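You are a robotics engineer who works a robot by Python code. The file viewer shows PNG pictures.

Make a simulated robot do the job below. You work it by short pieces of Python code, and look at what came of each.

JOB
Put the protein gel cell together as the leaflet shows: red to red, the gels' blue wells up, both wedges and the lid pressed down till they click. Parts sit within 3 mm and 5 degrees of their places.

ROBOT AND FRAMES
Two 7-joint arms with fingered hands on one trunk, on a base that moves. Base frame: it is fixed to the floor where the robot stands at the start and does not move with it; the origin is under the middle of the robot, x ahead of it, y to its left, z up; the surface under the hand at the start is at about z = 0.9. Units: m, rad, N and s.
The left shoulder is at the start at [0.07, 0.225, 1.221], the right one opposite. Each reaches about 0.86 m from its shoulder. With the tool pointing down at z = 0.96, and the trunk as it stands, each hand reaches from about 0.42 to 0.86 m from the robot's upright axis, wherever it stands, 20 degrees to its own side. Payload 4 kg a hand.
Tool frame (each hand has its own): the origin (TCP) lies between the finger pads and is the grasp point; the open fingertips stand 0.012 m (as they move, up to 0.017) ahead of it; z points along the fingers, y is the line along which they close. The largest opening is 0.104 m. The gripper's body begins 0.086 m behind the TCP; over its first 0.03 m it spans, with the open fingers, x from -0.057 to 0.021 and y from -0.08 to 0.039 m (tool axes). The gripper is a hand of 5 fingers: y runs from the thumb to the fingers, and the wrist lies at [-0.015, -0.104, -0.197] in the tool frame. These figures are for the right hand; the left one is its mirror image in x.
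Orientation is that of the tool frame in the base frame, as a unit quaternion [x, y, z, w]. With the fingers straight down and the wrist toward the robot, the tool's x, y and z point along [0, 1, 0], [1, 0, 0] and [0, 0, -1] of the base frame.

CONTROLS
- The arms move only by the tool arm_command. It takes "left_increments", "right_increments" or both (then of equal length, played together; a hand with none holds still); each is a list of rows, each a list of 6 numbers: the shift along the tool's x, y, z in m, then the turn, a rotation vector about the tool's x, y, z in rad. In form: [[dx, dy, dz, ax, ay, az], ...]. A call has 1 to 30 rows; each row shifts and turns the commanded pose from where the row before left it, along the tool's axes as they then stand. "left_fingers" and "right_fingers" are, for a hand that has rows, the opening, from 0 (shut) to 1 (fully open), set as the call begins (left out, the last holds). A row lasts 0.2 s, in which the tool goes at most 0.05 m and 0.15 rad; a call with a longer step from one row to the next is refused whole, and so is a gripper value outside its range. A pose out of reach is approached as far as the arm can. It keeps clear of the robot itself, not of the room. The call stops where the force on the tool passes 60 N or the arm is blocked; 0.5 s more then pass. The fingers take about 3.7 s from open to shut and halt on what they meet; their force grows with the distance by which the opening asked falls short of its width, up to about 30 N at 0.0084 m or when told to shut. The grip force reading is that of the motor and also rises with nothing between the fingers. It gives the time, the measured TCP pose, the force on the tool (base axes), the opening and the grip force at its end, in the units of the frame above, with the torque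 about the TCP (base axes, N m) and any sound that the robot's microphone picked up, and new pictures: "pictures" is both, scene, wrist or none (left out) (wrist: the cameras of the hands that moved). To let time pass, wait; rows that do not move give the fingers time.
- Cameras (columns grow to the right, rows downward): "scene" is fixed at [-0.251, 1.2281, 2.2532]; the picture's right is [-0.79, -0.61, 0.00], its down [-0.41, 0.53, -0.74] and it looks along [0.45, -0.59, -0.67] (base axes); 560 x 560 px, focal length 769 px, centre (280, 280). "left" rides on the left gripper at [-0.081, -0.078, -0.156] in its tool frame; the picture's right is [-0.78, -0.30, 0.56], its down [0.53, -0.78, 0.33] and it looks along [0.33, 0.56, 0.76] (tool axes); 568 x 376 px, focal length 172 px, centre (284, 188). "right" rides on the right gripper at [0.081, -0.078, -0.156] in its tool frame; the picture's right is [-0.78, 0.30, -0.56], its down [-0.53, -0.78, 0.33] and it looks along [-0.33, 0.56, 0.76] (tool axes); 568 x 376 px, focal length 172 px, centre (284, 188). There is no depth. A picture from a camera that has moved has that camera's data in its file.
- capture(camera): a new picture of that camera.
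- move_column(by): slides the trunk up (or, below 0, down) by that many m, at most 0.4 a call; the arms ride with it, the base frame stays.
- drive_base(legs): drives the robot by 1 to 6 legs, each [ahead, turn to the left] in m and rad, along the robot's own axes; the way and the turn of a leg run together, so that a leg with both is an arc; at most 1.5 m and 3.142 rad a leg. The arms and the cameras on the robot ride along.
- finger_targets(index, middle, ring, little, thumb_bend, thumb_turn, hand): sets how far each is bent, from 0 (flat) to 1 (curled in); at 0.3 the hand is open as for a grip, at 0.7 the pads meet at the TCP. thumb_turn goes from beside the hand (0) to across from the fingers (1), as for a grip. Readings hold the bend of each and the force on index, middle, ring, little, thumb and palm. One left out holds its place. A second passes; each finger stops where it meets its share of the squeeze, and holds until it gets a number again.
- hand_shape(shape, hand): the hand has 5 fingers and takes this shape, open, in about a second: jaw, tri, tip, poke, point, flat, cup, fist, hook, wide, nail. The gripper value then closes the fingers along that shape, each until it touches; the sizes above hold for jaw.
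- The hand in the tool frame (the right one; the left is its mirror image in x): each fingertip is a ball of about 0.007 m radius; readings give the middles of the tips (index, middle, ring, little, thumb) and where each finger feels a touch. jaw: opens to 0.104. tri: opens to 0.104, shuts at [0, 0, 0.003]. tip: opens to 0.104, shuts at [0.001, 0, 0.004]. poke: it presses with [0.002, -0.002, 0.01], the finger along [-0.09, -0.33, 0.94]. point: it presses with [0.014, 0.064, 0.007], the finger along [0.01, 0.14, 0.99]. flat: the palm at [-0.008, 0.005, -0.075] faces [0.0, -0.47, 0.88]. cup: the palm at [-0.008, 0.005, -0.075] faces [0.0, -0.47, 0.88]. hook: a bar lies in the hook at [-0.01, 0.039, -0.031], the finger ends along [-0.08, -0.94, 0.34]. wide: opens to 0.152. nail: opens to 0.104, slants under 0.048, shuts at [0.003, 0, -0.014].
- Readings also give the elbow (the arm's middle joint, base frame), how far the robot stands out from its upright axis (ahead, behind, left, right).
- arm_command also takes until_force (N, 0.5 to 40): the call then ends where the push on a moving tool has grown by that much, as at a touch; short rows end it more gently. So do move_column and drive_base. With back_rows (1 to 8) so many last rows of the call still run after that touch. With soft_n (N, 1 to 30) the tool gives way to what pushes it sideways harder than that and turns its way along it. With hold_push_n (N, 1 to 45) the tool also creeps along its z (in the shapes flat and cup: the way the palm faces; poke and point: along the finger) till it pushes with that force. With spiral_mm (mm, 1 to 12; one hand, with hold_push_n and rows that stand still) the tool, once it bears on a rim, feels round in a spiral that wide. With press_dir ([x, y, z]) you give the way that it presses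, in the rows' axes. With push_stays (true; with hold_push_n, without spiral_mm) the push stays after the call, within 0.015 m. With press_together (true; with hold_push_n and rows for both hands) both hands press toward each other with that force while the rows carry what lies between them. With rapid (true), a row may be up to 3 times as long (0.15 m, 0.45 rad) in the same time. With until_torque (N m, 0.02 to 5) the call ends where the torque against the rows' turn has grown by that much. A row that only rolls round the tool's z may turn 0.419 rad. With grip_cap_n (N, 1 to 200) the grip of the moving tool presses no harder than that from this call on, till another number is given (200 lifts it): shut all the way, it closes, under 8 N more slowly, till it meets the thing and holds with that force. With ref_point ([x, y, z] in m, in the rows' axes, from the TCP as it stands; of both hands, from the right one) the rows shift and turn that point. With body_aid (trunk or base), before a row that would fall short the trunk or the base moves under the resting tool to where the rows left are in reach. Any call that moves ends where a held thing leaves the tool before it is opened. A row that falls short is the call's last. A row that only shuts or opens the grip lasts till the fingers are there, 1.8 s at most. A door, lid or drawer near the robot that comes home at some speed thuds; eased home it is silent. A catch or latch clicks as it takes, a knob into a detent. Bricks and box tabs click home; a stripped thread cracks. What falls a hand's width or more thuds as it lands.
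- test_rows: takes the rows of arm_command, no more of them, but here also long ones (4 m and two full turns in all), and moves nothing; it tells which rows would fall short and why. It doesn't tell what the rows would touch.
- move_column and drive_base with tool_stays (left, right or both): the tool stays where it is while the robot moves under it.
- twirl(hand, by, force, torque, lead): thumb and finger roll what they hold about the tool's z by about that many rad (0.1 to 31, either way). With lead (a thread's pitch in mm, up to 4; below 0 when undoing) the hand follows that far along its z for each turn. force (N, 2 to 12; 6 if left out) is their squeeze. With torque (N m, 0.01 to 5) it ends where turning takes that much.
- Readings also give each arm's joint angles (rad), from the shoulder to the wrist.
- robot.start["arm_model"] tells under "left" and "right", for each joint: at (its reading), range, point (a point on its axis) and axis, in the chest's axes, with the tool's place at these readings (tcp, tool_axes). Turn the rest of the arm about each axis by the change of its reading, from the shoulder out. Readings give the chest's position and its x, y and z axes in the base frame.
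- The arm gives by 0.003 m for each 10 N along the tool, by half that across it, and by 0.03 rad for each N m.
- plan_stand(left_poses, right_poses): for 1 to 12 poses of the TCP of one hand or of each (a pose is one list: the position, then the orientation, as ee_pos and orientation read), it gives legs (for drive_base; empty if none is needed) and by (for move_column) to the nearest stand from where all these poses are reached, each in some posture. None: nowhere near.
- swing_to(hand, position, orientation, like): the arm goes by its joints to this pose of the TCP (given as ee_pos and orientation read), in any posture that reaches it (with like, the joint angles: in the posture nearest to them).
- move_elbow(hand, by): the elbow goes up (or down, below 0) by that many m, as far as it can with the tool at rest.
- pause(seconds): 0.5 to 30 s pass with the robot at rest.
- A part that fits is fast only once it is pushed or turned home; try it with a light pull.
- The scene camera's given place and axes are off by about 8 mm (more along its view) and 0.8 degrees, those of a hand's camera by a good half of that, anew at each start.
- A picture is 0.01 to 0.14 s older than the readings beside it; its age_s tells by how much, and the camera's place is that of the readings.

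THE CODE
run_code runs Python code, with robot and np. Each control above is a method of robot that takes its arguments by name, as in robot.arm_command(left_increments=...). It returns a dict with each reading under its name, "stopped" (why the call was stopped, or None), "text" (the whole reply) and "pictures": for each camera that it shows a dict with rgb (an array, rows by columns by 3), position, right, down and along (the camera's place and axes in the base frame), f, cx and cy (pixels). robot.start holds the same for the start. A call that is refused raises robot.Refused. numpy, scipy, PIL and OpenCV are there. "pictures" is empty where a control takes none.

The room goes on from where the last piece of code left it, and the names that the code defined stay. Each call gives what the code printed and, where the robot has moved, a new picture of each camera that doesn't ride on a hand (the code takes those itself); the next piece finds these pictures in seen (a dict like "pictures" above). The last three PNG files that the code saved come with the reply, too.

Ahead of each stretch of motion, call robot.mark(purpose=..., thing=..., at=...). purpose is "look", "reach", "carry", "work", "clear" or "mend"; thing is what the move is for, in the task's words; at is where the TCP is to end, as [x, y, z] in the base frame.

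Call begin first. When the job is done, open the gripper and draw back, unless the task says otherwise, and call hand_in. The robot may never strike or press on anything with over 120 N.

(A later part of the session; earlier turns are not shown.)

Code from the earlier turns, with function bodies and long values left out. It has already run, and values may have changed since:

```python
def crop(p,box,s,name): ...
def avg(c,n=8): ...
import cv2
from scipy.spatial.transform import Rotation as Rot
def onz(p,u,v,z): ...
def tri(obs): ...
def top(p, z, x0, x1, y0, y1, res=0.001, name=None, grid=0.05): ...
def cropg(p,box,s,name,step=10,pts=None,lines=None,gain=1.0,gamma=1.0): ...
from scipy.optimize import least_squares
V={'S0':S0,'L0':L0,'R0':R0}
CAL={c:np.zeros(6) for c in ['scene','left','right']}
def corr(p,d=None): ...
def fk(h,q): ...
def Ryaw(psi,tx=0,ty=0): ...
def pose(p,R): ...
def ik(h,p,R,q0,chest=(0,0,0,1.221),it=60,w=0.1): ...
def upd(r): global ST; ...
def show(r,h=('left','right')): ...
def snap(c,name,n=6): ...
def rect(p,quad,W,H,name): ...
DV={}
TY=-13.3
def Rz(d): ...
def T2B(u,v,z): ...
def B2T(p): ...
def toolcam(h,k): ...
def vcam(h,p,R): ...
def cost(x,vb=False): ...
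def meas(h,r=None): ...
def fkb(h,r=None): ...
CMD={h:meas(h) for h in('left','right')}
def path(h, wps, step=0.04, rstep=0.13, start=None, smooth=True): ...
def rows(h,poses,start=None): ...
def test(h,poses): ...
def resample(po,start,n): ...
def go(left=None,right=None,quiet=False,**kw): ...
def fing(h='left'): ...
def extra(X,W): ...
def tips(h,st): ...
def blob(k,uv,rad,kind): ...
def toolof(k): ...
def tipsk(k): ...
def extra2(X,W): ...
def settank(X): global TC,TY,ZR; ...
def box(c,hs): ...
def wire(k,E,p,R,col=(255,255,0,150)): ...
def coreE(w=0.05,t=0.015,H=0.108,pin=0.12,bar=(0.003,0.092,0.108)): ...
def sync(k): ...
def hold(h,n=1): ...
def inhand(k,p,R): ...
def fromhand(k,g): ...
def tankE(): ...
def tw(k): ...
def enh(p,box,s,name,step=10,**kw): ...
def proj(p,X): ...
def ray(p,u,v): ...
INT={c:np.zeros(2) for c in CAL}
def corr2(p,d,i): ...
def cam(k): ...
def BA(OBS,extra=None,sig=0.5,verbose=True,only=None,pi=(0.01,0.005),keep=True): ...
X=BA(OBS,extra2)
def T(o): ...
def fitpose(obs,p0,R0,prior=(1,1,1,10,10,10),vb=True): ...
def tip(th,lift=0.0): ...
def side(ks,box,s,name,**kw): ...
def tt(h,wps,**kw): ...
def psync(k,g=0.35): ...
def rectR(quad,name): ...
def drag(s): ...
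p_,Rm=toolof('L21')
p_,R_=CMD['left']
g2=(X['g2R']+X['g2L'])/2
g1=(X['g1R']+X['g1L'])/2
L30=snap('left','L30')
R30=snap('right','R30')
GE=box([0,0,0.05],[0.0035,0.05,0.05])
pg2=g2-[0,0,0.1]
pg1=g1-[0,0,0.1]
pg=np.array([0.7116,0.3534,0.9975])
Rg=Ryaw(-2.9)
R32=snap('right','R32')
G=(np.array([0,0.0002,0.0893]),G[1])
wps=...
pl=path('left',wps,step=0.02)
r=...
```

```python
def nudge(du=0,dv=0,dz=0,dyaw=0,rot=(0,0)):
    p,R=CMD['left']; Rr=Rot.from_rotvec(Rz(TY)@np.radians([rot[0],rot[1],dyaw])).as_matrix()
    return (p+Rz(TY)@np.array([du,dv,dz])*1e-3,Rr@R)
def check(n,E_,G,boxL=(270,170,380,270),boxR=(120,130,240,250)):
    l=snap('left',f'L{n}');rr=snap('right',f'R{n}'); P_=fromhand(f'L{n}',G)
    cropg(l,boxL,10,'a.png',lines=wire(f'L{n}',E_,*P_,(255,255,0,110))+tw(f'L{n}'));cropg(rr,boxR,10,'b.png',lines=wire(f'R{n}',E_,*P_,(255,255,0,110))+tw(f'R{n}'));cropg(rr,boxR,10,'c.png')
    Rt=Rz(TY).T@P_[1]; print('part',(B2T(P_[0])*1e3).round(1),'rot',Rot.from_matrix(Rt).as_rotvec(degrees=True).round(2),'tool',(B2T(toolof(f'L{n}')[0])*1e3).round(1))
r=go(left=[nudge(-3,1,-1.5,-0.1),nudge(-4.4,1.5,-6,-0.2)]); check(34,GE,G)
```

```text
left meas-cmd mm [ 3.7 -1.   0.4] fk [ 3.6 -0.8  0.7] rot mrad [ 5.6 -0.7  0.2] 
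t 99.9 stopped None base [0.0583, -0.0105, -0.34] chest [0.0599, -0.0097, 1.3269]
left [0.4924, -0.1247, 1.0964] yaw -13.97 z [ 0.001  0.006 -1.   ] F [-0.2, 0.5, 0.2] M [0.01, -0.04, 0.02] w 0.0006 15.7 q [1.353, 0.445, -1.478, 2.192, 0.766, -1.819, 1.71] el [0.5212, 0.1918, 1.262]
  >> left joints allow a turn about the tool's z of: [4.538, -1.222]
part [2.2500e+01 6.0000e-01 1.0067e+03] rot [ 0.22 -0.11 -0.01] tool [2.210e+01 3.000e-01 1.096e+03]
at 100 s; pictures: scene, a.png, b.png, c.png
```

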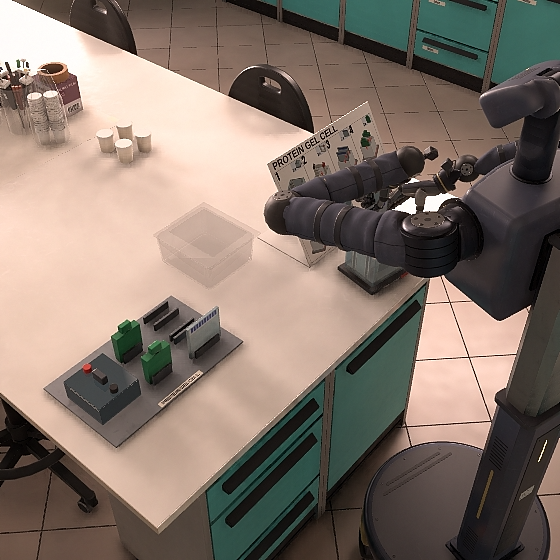

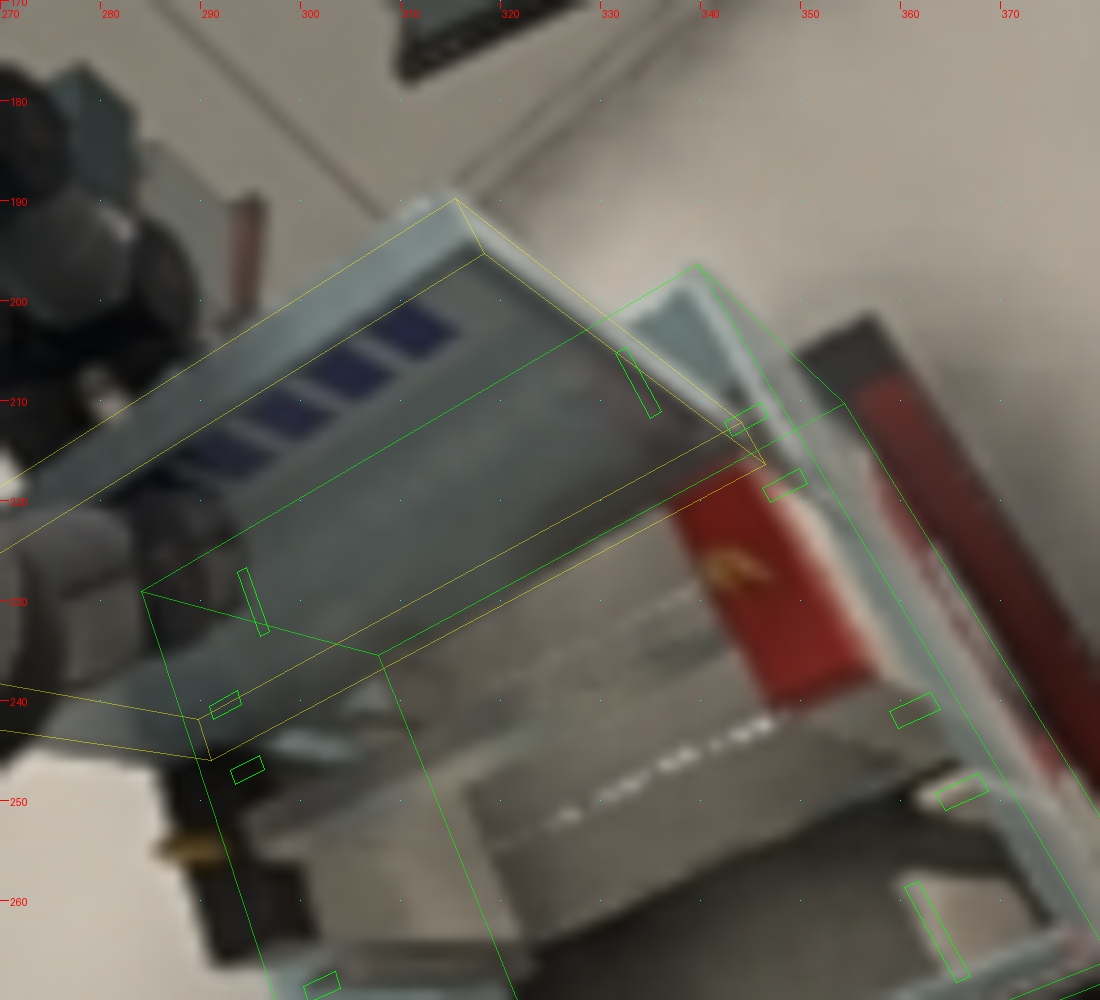

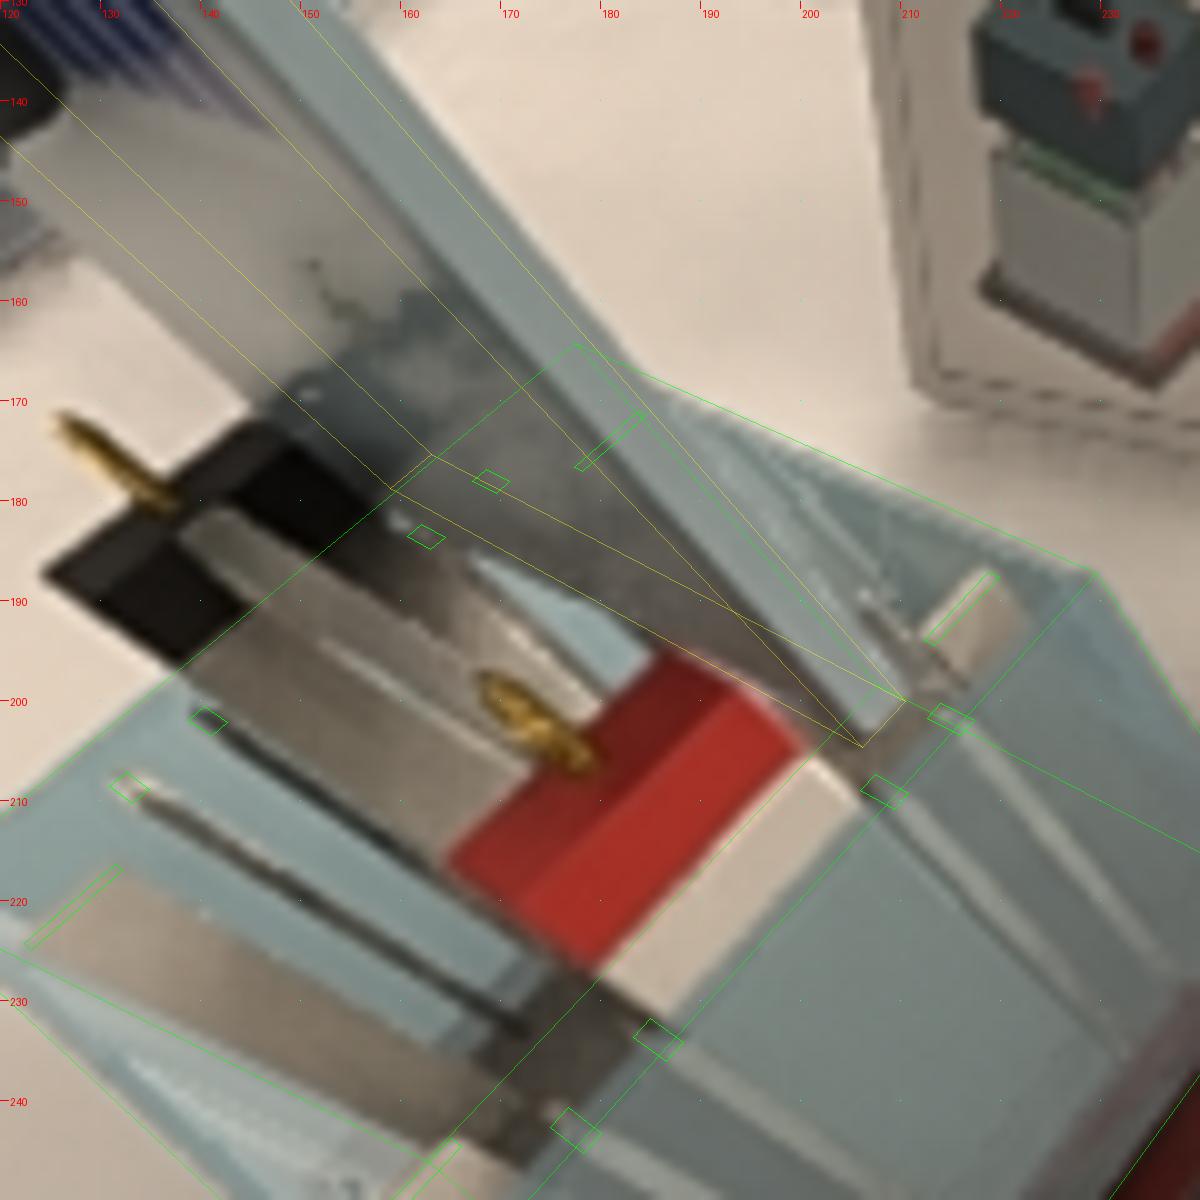

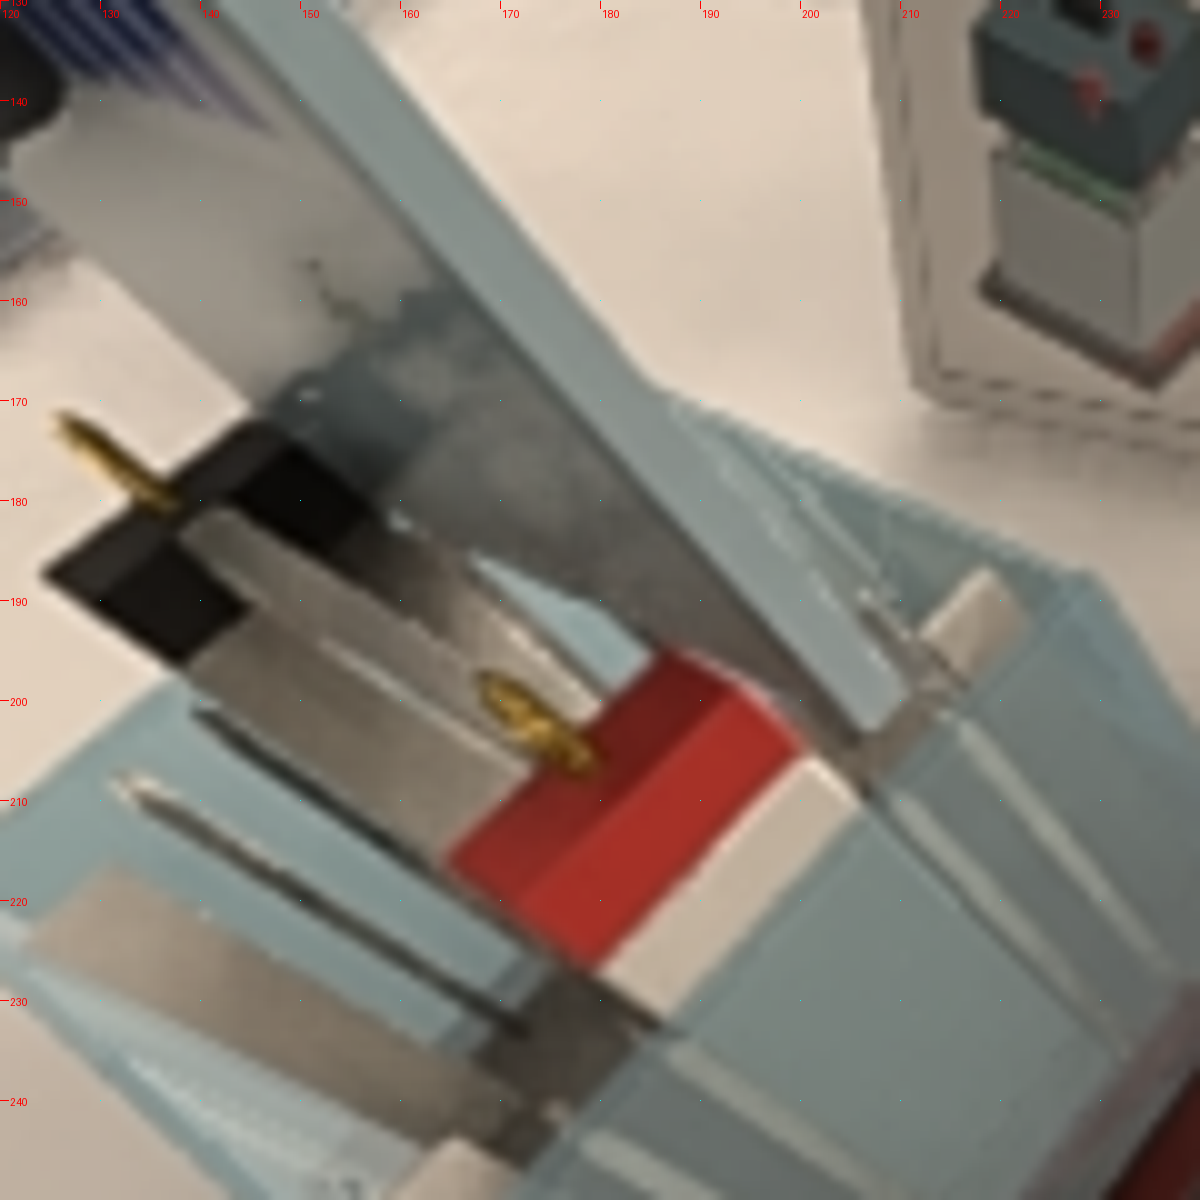

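```python
from scipy.ndimage import map_coordinates
def edgept(k,uv,n,rng=2.0):
    a=V[k]['rgb'].astype(float); t=np.array([-n[1],n[0]]); s=np.arange(-rng-1,rng+1.01,0.1)
    P_=np.array(uv)[None,None]+s[:,None,None]*n+np.arange(-2,2.1,1)[None,:,None]*t-0.5
    I=np.stack([map_coordinates(a[...,c],[P_[...,1],P_[...,0]],order=3 if False else 1).mean(1) for c in range(3)],-1)
    g=np.linalg.norm(I[14:]-I[:-14],axis=1); ss=s[7:-7]; i=g.argmax(); return np.array(uv)+ss[i]*n
def fitedges(eobs,pobs,p0,R0,prior=(.004,.004,.002,.05,.05,.05),snapr=1.2,vb=True):
    EO=[]
    for k,a,b,uvs in eobs:
        A,B=proj(cam(k),np.array([a,b])@R0.T+p0); n=np.array([-(B-A)[1],(B-A)[0]]); n/=np.linalg.norm(n)
        EO.append((k,np.array([a,b]),np.array([edgept(k,uv,n,snapr) if snapr else uv for uv in uvs])))
    C_={k:cam(k) for k in {e[0] for e in eobs}|{e[0] for e in pobs}}
    def f(x):
        R=Rot.from_rotvec(x[3:]).as_matrix()@R0; p=p0+x[:3]; r=[]
        for k,ab,uvs in EO:
            A,B=proj(C_[k],ab@R.T+p); n=np.array([-(B-A)[1],(B-A)[0]]); n/=np.linalg.norm(n); r.append((uvs-A)@n/0.4)
        r+=[(proj(C_[k],p+R@np.array(m))-uv)/0.5 for k,m,uv in pobs]
        return np.concatenate(r+[x/np.array(prior)])
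    s=least_squares(f,np.zeros(6),loss='soft_l1',f_scale=2,x_scale=0.003); sd=np.sqrt(np.diag(np.linalg.inv(s.jac.T@s.jac)))
    p,R=p0+s.x[:3],Rot.from_rotvec(s.x[3:]).as_matrix()@R0
    if vb: print('tank frame',np.round(B2T(p)*1e3,1).tolist(),'rot',Rot.from_matrix(Rz(TY).T@R).as_rotvec(degrees=True).round(2),'sd',(sd[:3]*1e3).round(1),np.degrees(sd[3:]).round(2),'res',(s.fun[:-6]*0.4).round(1).tolist())
    return p,R
def align(k,ref,box):
    # parked camera: take the pose of the reference view, turned by the picture's shift
    g=lambda q:cv2.cvtColor(V[q]['rgb'],cv2.COLOR_RGB2GRAY).astype(np.float32)[box[1]:box[3],box[0]:box[2]]
    W=np.eye(2,3,dtype=np.float32); cc,W=cv2.findTransformECC(g(ref),g(k),W,cv2.MOTION_TRANSLATION,(3,100,1e-6),None,1)
    for q in('position','right','down','along'): V[k][q]=V[ref][q]
    DV[k]=DV[ref]; V[k]['cx']=V[ref]['cx']+W[0,2]; V[k]['cy']=V[ref]['cy']+W[1,2]; print('shift',W[:,2].round(2),round(cc,3))
def fixview(k,obs):
    def f(d):
        c=corr2(V[k],CAL[V[k]['cam']]+d,INT[V[k]['cam']]); return np.concatenate([(proj(c,P_)-uv)/0.5 for P_,uv in obs]+[d/np.array([.001]*3+[.0015]*3)])
    s=least_squares(f,np.zeros(6),x_scale=0.001); DV[k]=s.x; print(k,s.x.round(4),(s.fun[:-6]*.5).round(1))
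align('R34','R3',(195,235,255,305))
cropg(L34,(260,180,400,305),8,'a.png');cropg(R34,(70,95,220,215),8,'b.png')
```

```text
shift [0.39 0.19] 0.974
Traceback (most recent call last):
  File "code62", line 35, in <module>
    cropg(L34,(260,180,400,305),8,'a.png');cropg(R34,(70,95,220,215),8,'b.png')
          ^^^
NameError: name 'L34' is not defined
at 100 s; pictures: none, as the robot has not moved
```

```python
cropg(V['L34'],(260,180,400,305),8,'a.png');cropg(V['R34'],(70,95,220,215),8,'b.png')
```

```text
at 100 s; pictures: a.png, b.png
```

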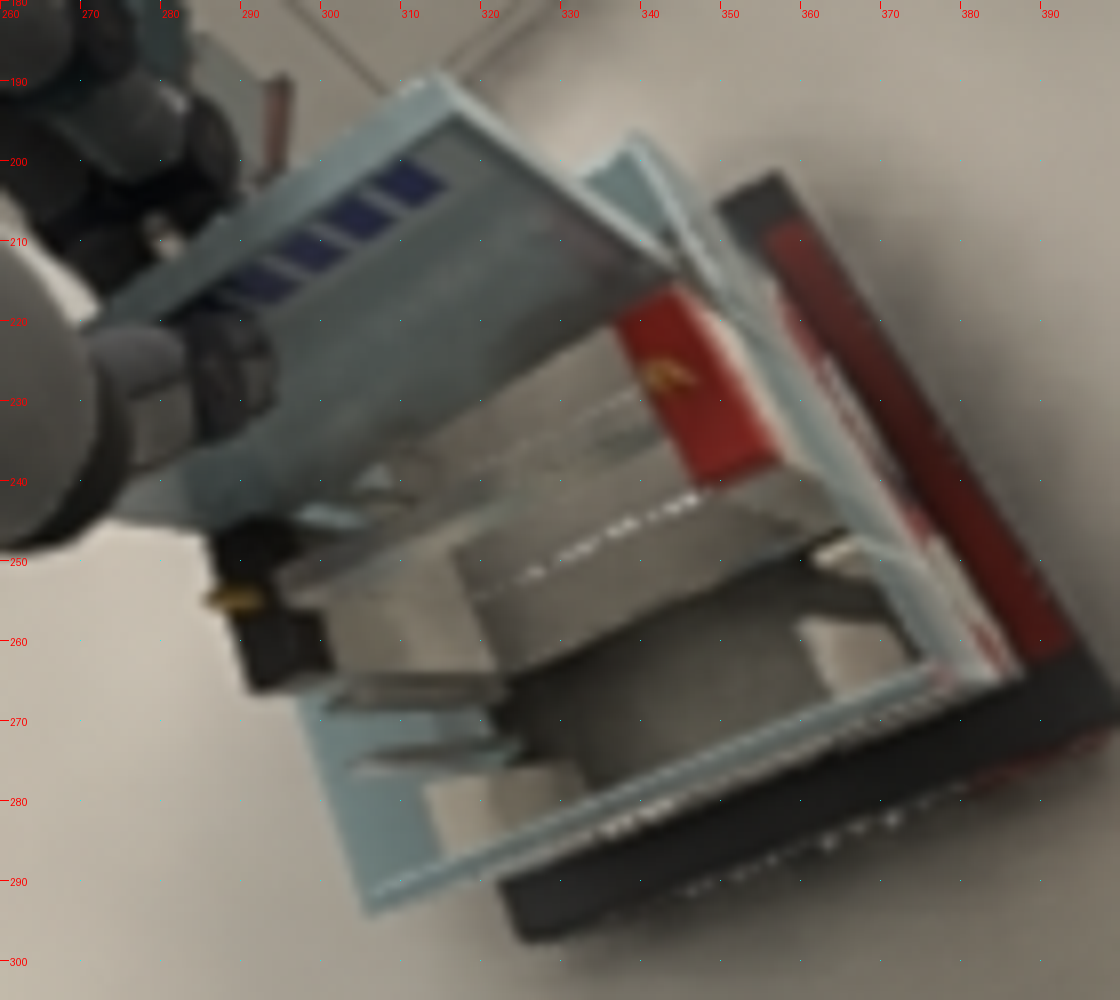

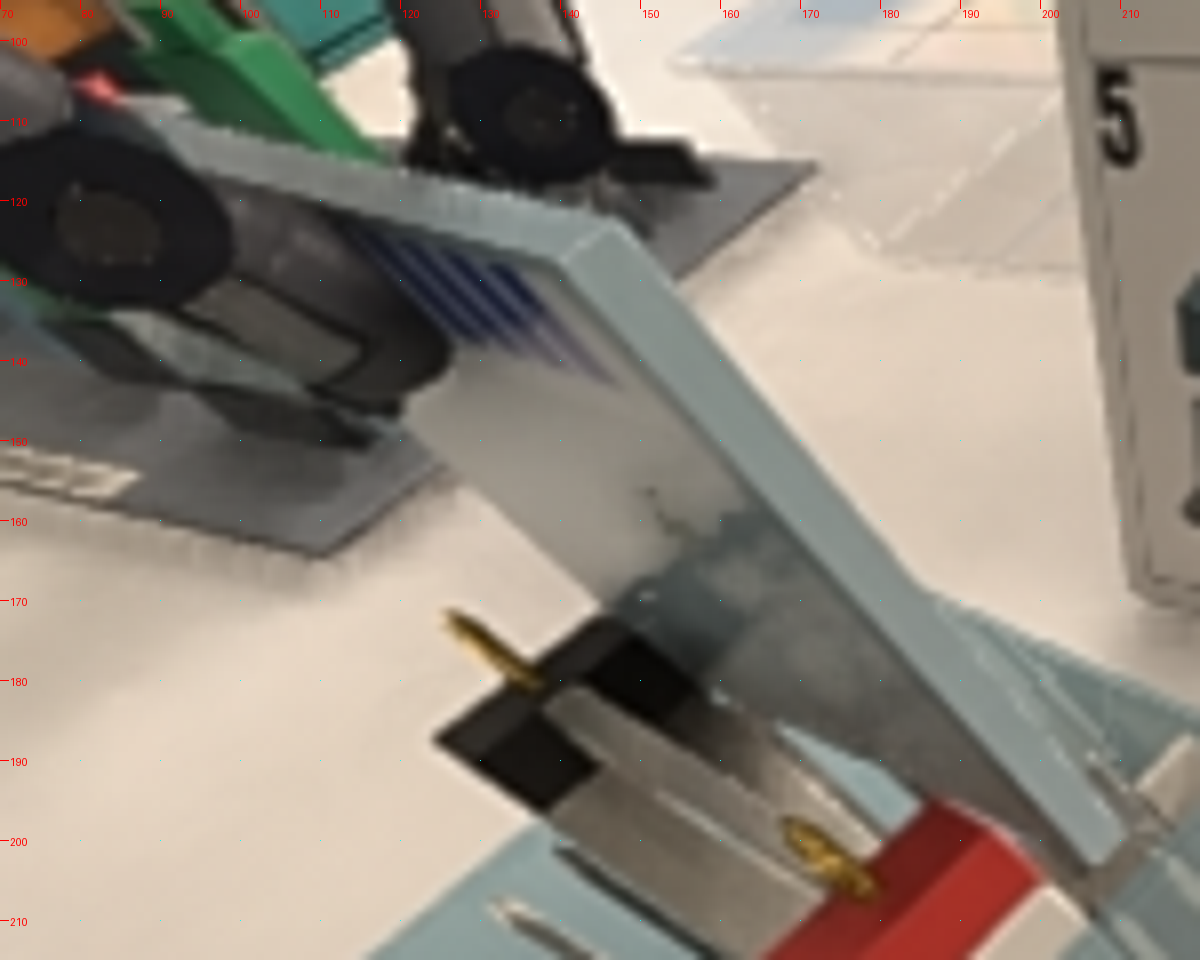

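```python
fixview('L34',[(X['rimFR'],(339.3,195.8)),(X['rimNL'],(305.8,294.7)),(X['baseFR'],(357.2,201))])
t,w,H=.0035,.05,.1
eo=[('R34',(t,-w,0),(t,-w,H),[(158,134.8),(170,150),(181,163.5)]),('R34',(-t,-w,0),(-t,-w,H),[(150,140),(170,163),(190,185.5),(202,199)]),
('R34',(-t,w,0),(-t,w,H),[(130,157.5),(136,162.5),(142,168)]),('R34',(-t,w,0),(-t,-w,0),[(171,186.7),(176,189)]),('R34',(t,w,H),(t,-w,H),[(105,112),(113,114)]),('R34',(-t,w,H),(-t,-w,H),[(103,118),(112,120.5)]),('R34',(-t,-w,0),(t,-w,0),[(208.7,201.2)]),
('L34',(t,-w,0),(t,-w,H),[(337,205.8),(341,209)]),('L34',(-t,-w,0),(-t,-w,H),[(322,198),(330,204),(338,210)]),('L34',(-t,w,0),(-t,w,H),[(277,245.2),(282,246)]),('L34',(t,w,H),(t,-w,H),[(278,214),(287,207.5),(303,196)])]
pp,Rp=fitedges(eo,[('L34',(t,-w,H),(314.5,188.3)),('R34',(t,-w,H),(147.7,122))],*fromhand('L34',G))
```

```text
L34 [ 0.0002  0.0008 -0.0003 -0.0005  0.0002  0.0002] [ 0.2  0.1 -0.1  0.1 -0.1  0.1]
tank frame [22.0, 1.9, 1004.9] rot [0.56 0.32 3.32] sd [0.3 0.4 0.3] [0.28 0.26 0.17] res [-0.1, -0.2, -0.2, 0.7, 0.2, -0.1, -0.3, -0.1, 0.0, -0.1, -0.3, -0.3, -0.1, -0.2, -0.3, -0.1, 0.0, 0.4, 0.6, -0.5, -0.3, -0.1, -0.2, -0.1, 0.6, 0.2, 1.3, -0.3, -0.5, -0.4, 0.7]
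at 100 s; pictures: none, as the robot has not moved
```

```python
pt,Rt=toolof('L34'); G=(Rt.T@(pp-pt),Rt.T@Rp)
pl=[nudge(0.4,-1.0,dz,-3.3,(-0.5,-0.3)) for dz in(0,-0.5,-4,-8,-12,-17,-22)]
r=go(left=pl,until_force=2.5); fing(); check(35,GE,G)
```

```text
left meas-cmd mm [ 1.  -1.5  0.4] fk [ 1.6 -0.7  0.3] rot mrad [0.2 5.6 0.6] 
t 101.8 stopped None base [0.0583, -0.0105, -0.34] chest [0.0599, -0.01, 1.3269]
left [0.4898, -0.1263, 1.0744] yaw -17.25 z [-0.003 -0.01  -1.   ] F [-0.4, 0.4, -0.2] M [0.0, -0.02, -0.04] w 0.0009 16.1 q [1.309, 0.475, -1.515, 2.201, 0.696, -1.738, 1.67] el [0.5222, 0.204, 1.2493]
  >> left joints allow a turn about the tool's z of: [4.538, -1.396]
left_shape tri
left_bend [0.7, 0.7, 1.0, 1.0, 0.7, 1.0]
left_finger forces [6.7, 9.6, 0.0, 0.0, 16.2, 0.0]
left_fingertips [[-0.0085, 0.0076, 0.0038], [0.0133, 0.0063, 0.0024], [0.0251, -0.0039, -0.0661], [0.0368, -0.0044, -0.0706], [0.0008, -0.0092, 0.0042]]
left_touch [[-0.0089, 0.0027, 0.0037], [0.0132, 0.0026, 0.0032], None, None, [0.0013, -0.0043, 0.0029]]
part [ 2.20e+01 -7.00e-01  9.84e+02] rot [-0.1   0.39  0.1 ] tool [  22.1   -1.3 1075.2]
at 102 s; pictures: scene, a.png, b.png, c.png
```

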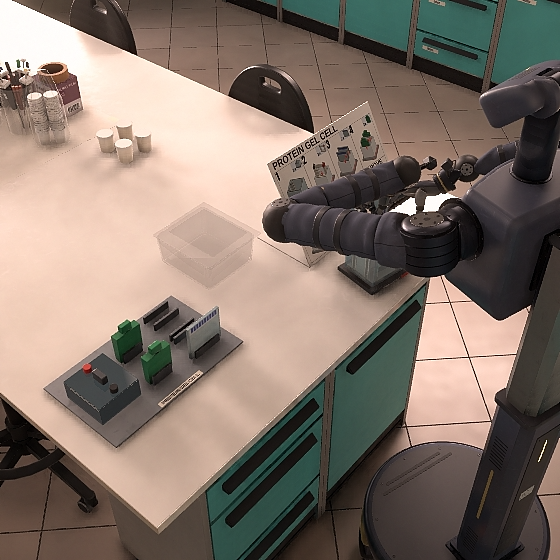

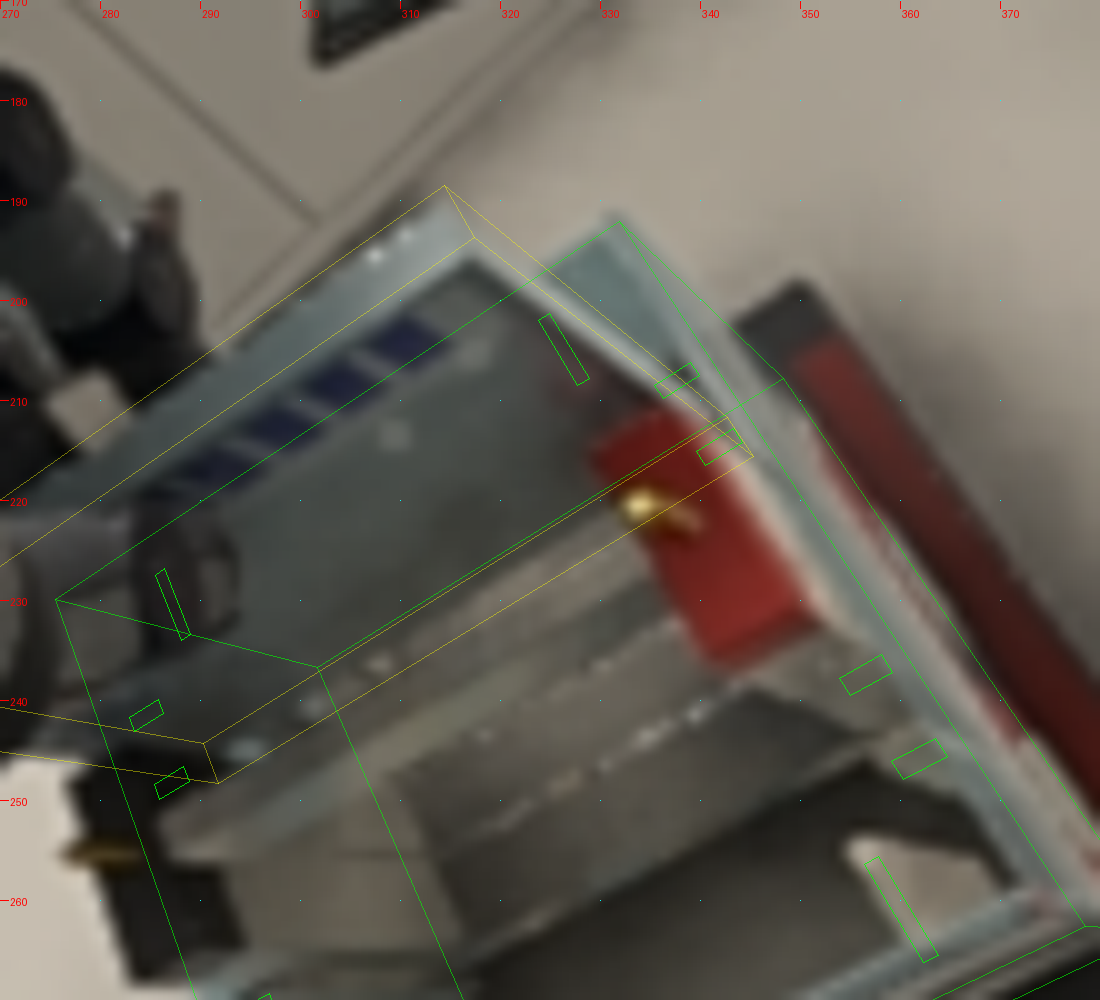

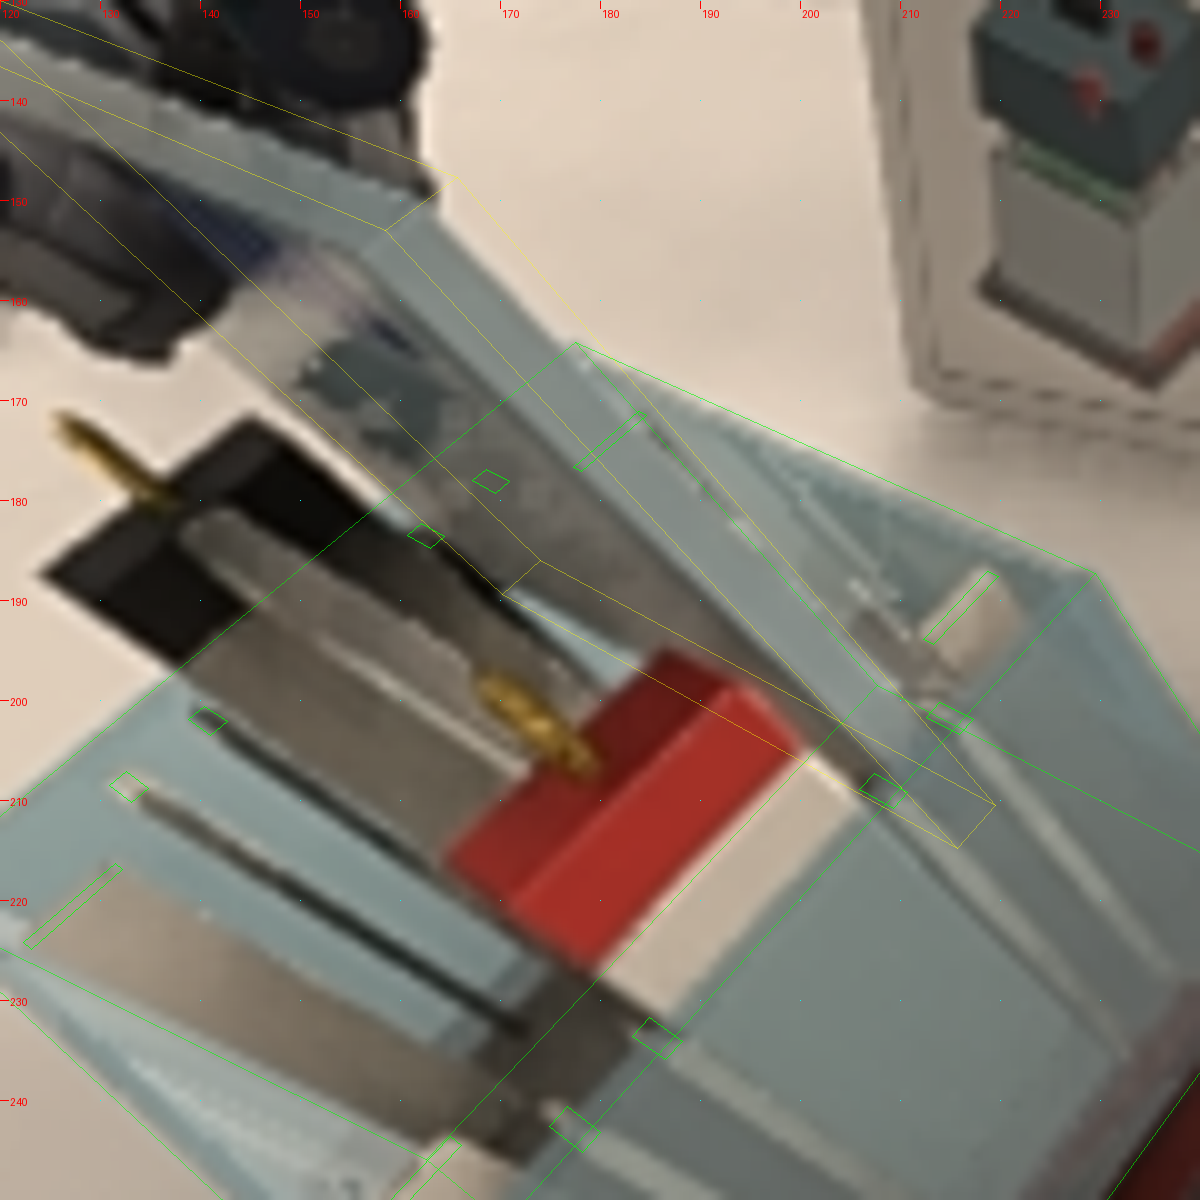

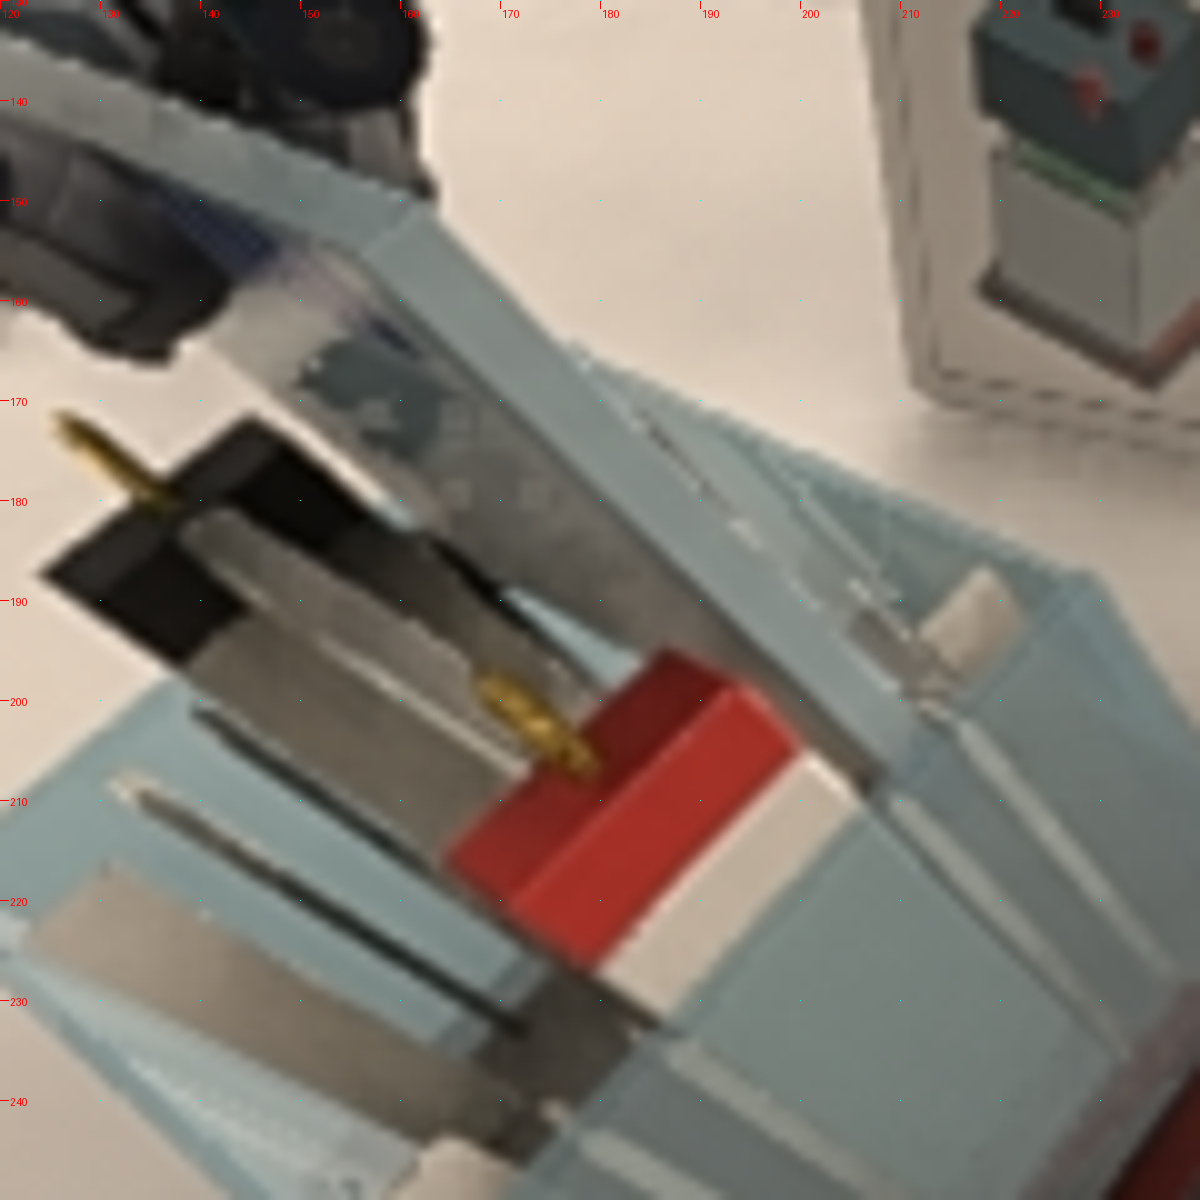

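```python
pl=[nudge(1.5,-0.3,dz) for dz in(-8,-20,-32,-38,-43)]
r=go(left=pl,until_force=3); fing(); check(36,GE,G,boxL=(250,160,380,290),boxR=(120,130,240,250))
```

```text
left meas-cmd mm [1.  0.5 2.2] fk [ 1.8 -0.3  2.8] rot mrad [3.  5.2 3.4] 
t 103.9 stopped None base [0.0583, -0.0105, -0.34] chest [0.0598, -0.0098, 1.3297]
left [0.4912, -0.1249, 1.0332] yaw -17.09 z [-0.002 -0.007 -1.   ] F [0.1, -0.2, 0.1] M [0.01, 0.03, 0.02] w 0.0003 15.9 q [1.244, 0.478, -1.593, 2.157, 0.592, -1.669, 1.688] el [0.517, 0.2087, 1.2298]
  >> left joints allow a turn about the tool's z of: [4.363, -1.396]
left_shape tri
left_bend [0.7, 0.7, 1.0, 1.0, 0.7, 1.0]
left_finger forces [7.3, 8.4, 0.0, 0.0, 15.9, 0.0]
left_fingertips [[-0.0076, 0.0078, 0.0036], [0.0103, 0.0073, 0.0038], [0.0251, -0.0039, -0.0661], [0.0368, -0.0044, -0.0706], [0.0008, -0.0092, 0.0042]]
left_touch [[-0.0075, 0.0024, 0.0035], [0.0102, 0.0019, 0.0041], None, None, [0.0014, -0.0048, 0.0035]]
part [ 2.390e+01 -7.000e-01  9.395e+02] rot [-0.2   0.34  0.16] tool [  23.9   -1.1 1030.7]
at 104 s; pictures: scene, a.png, b.png, c.png
```

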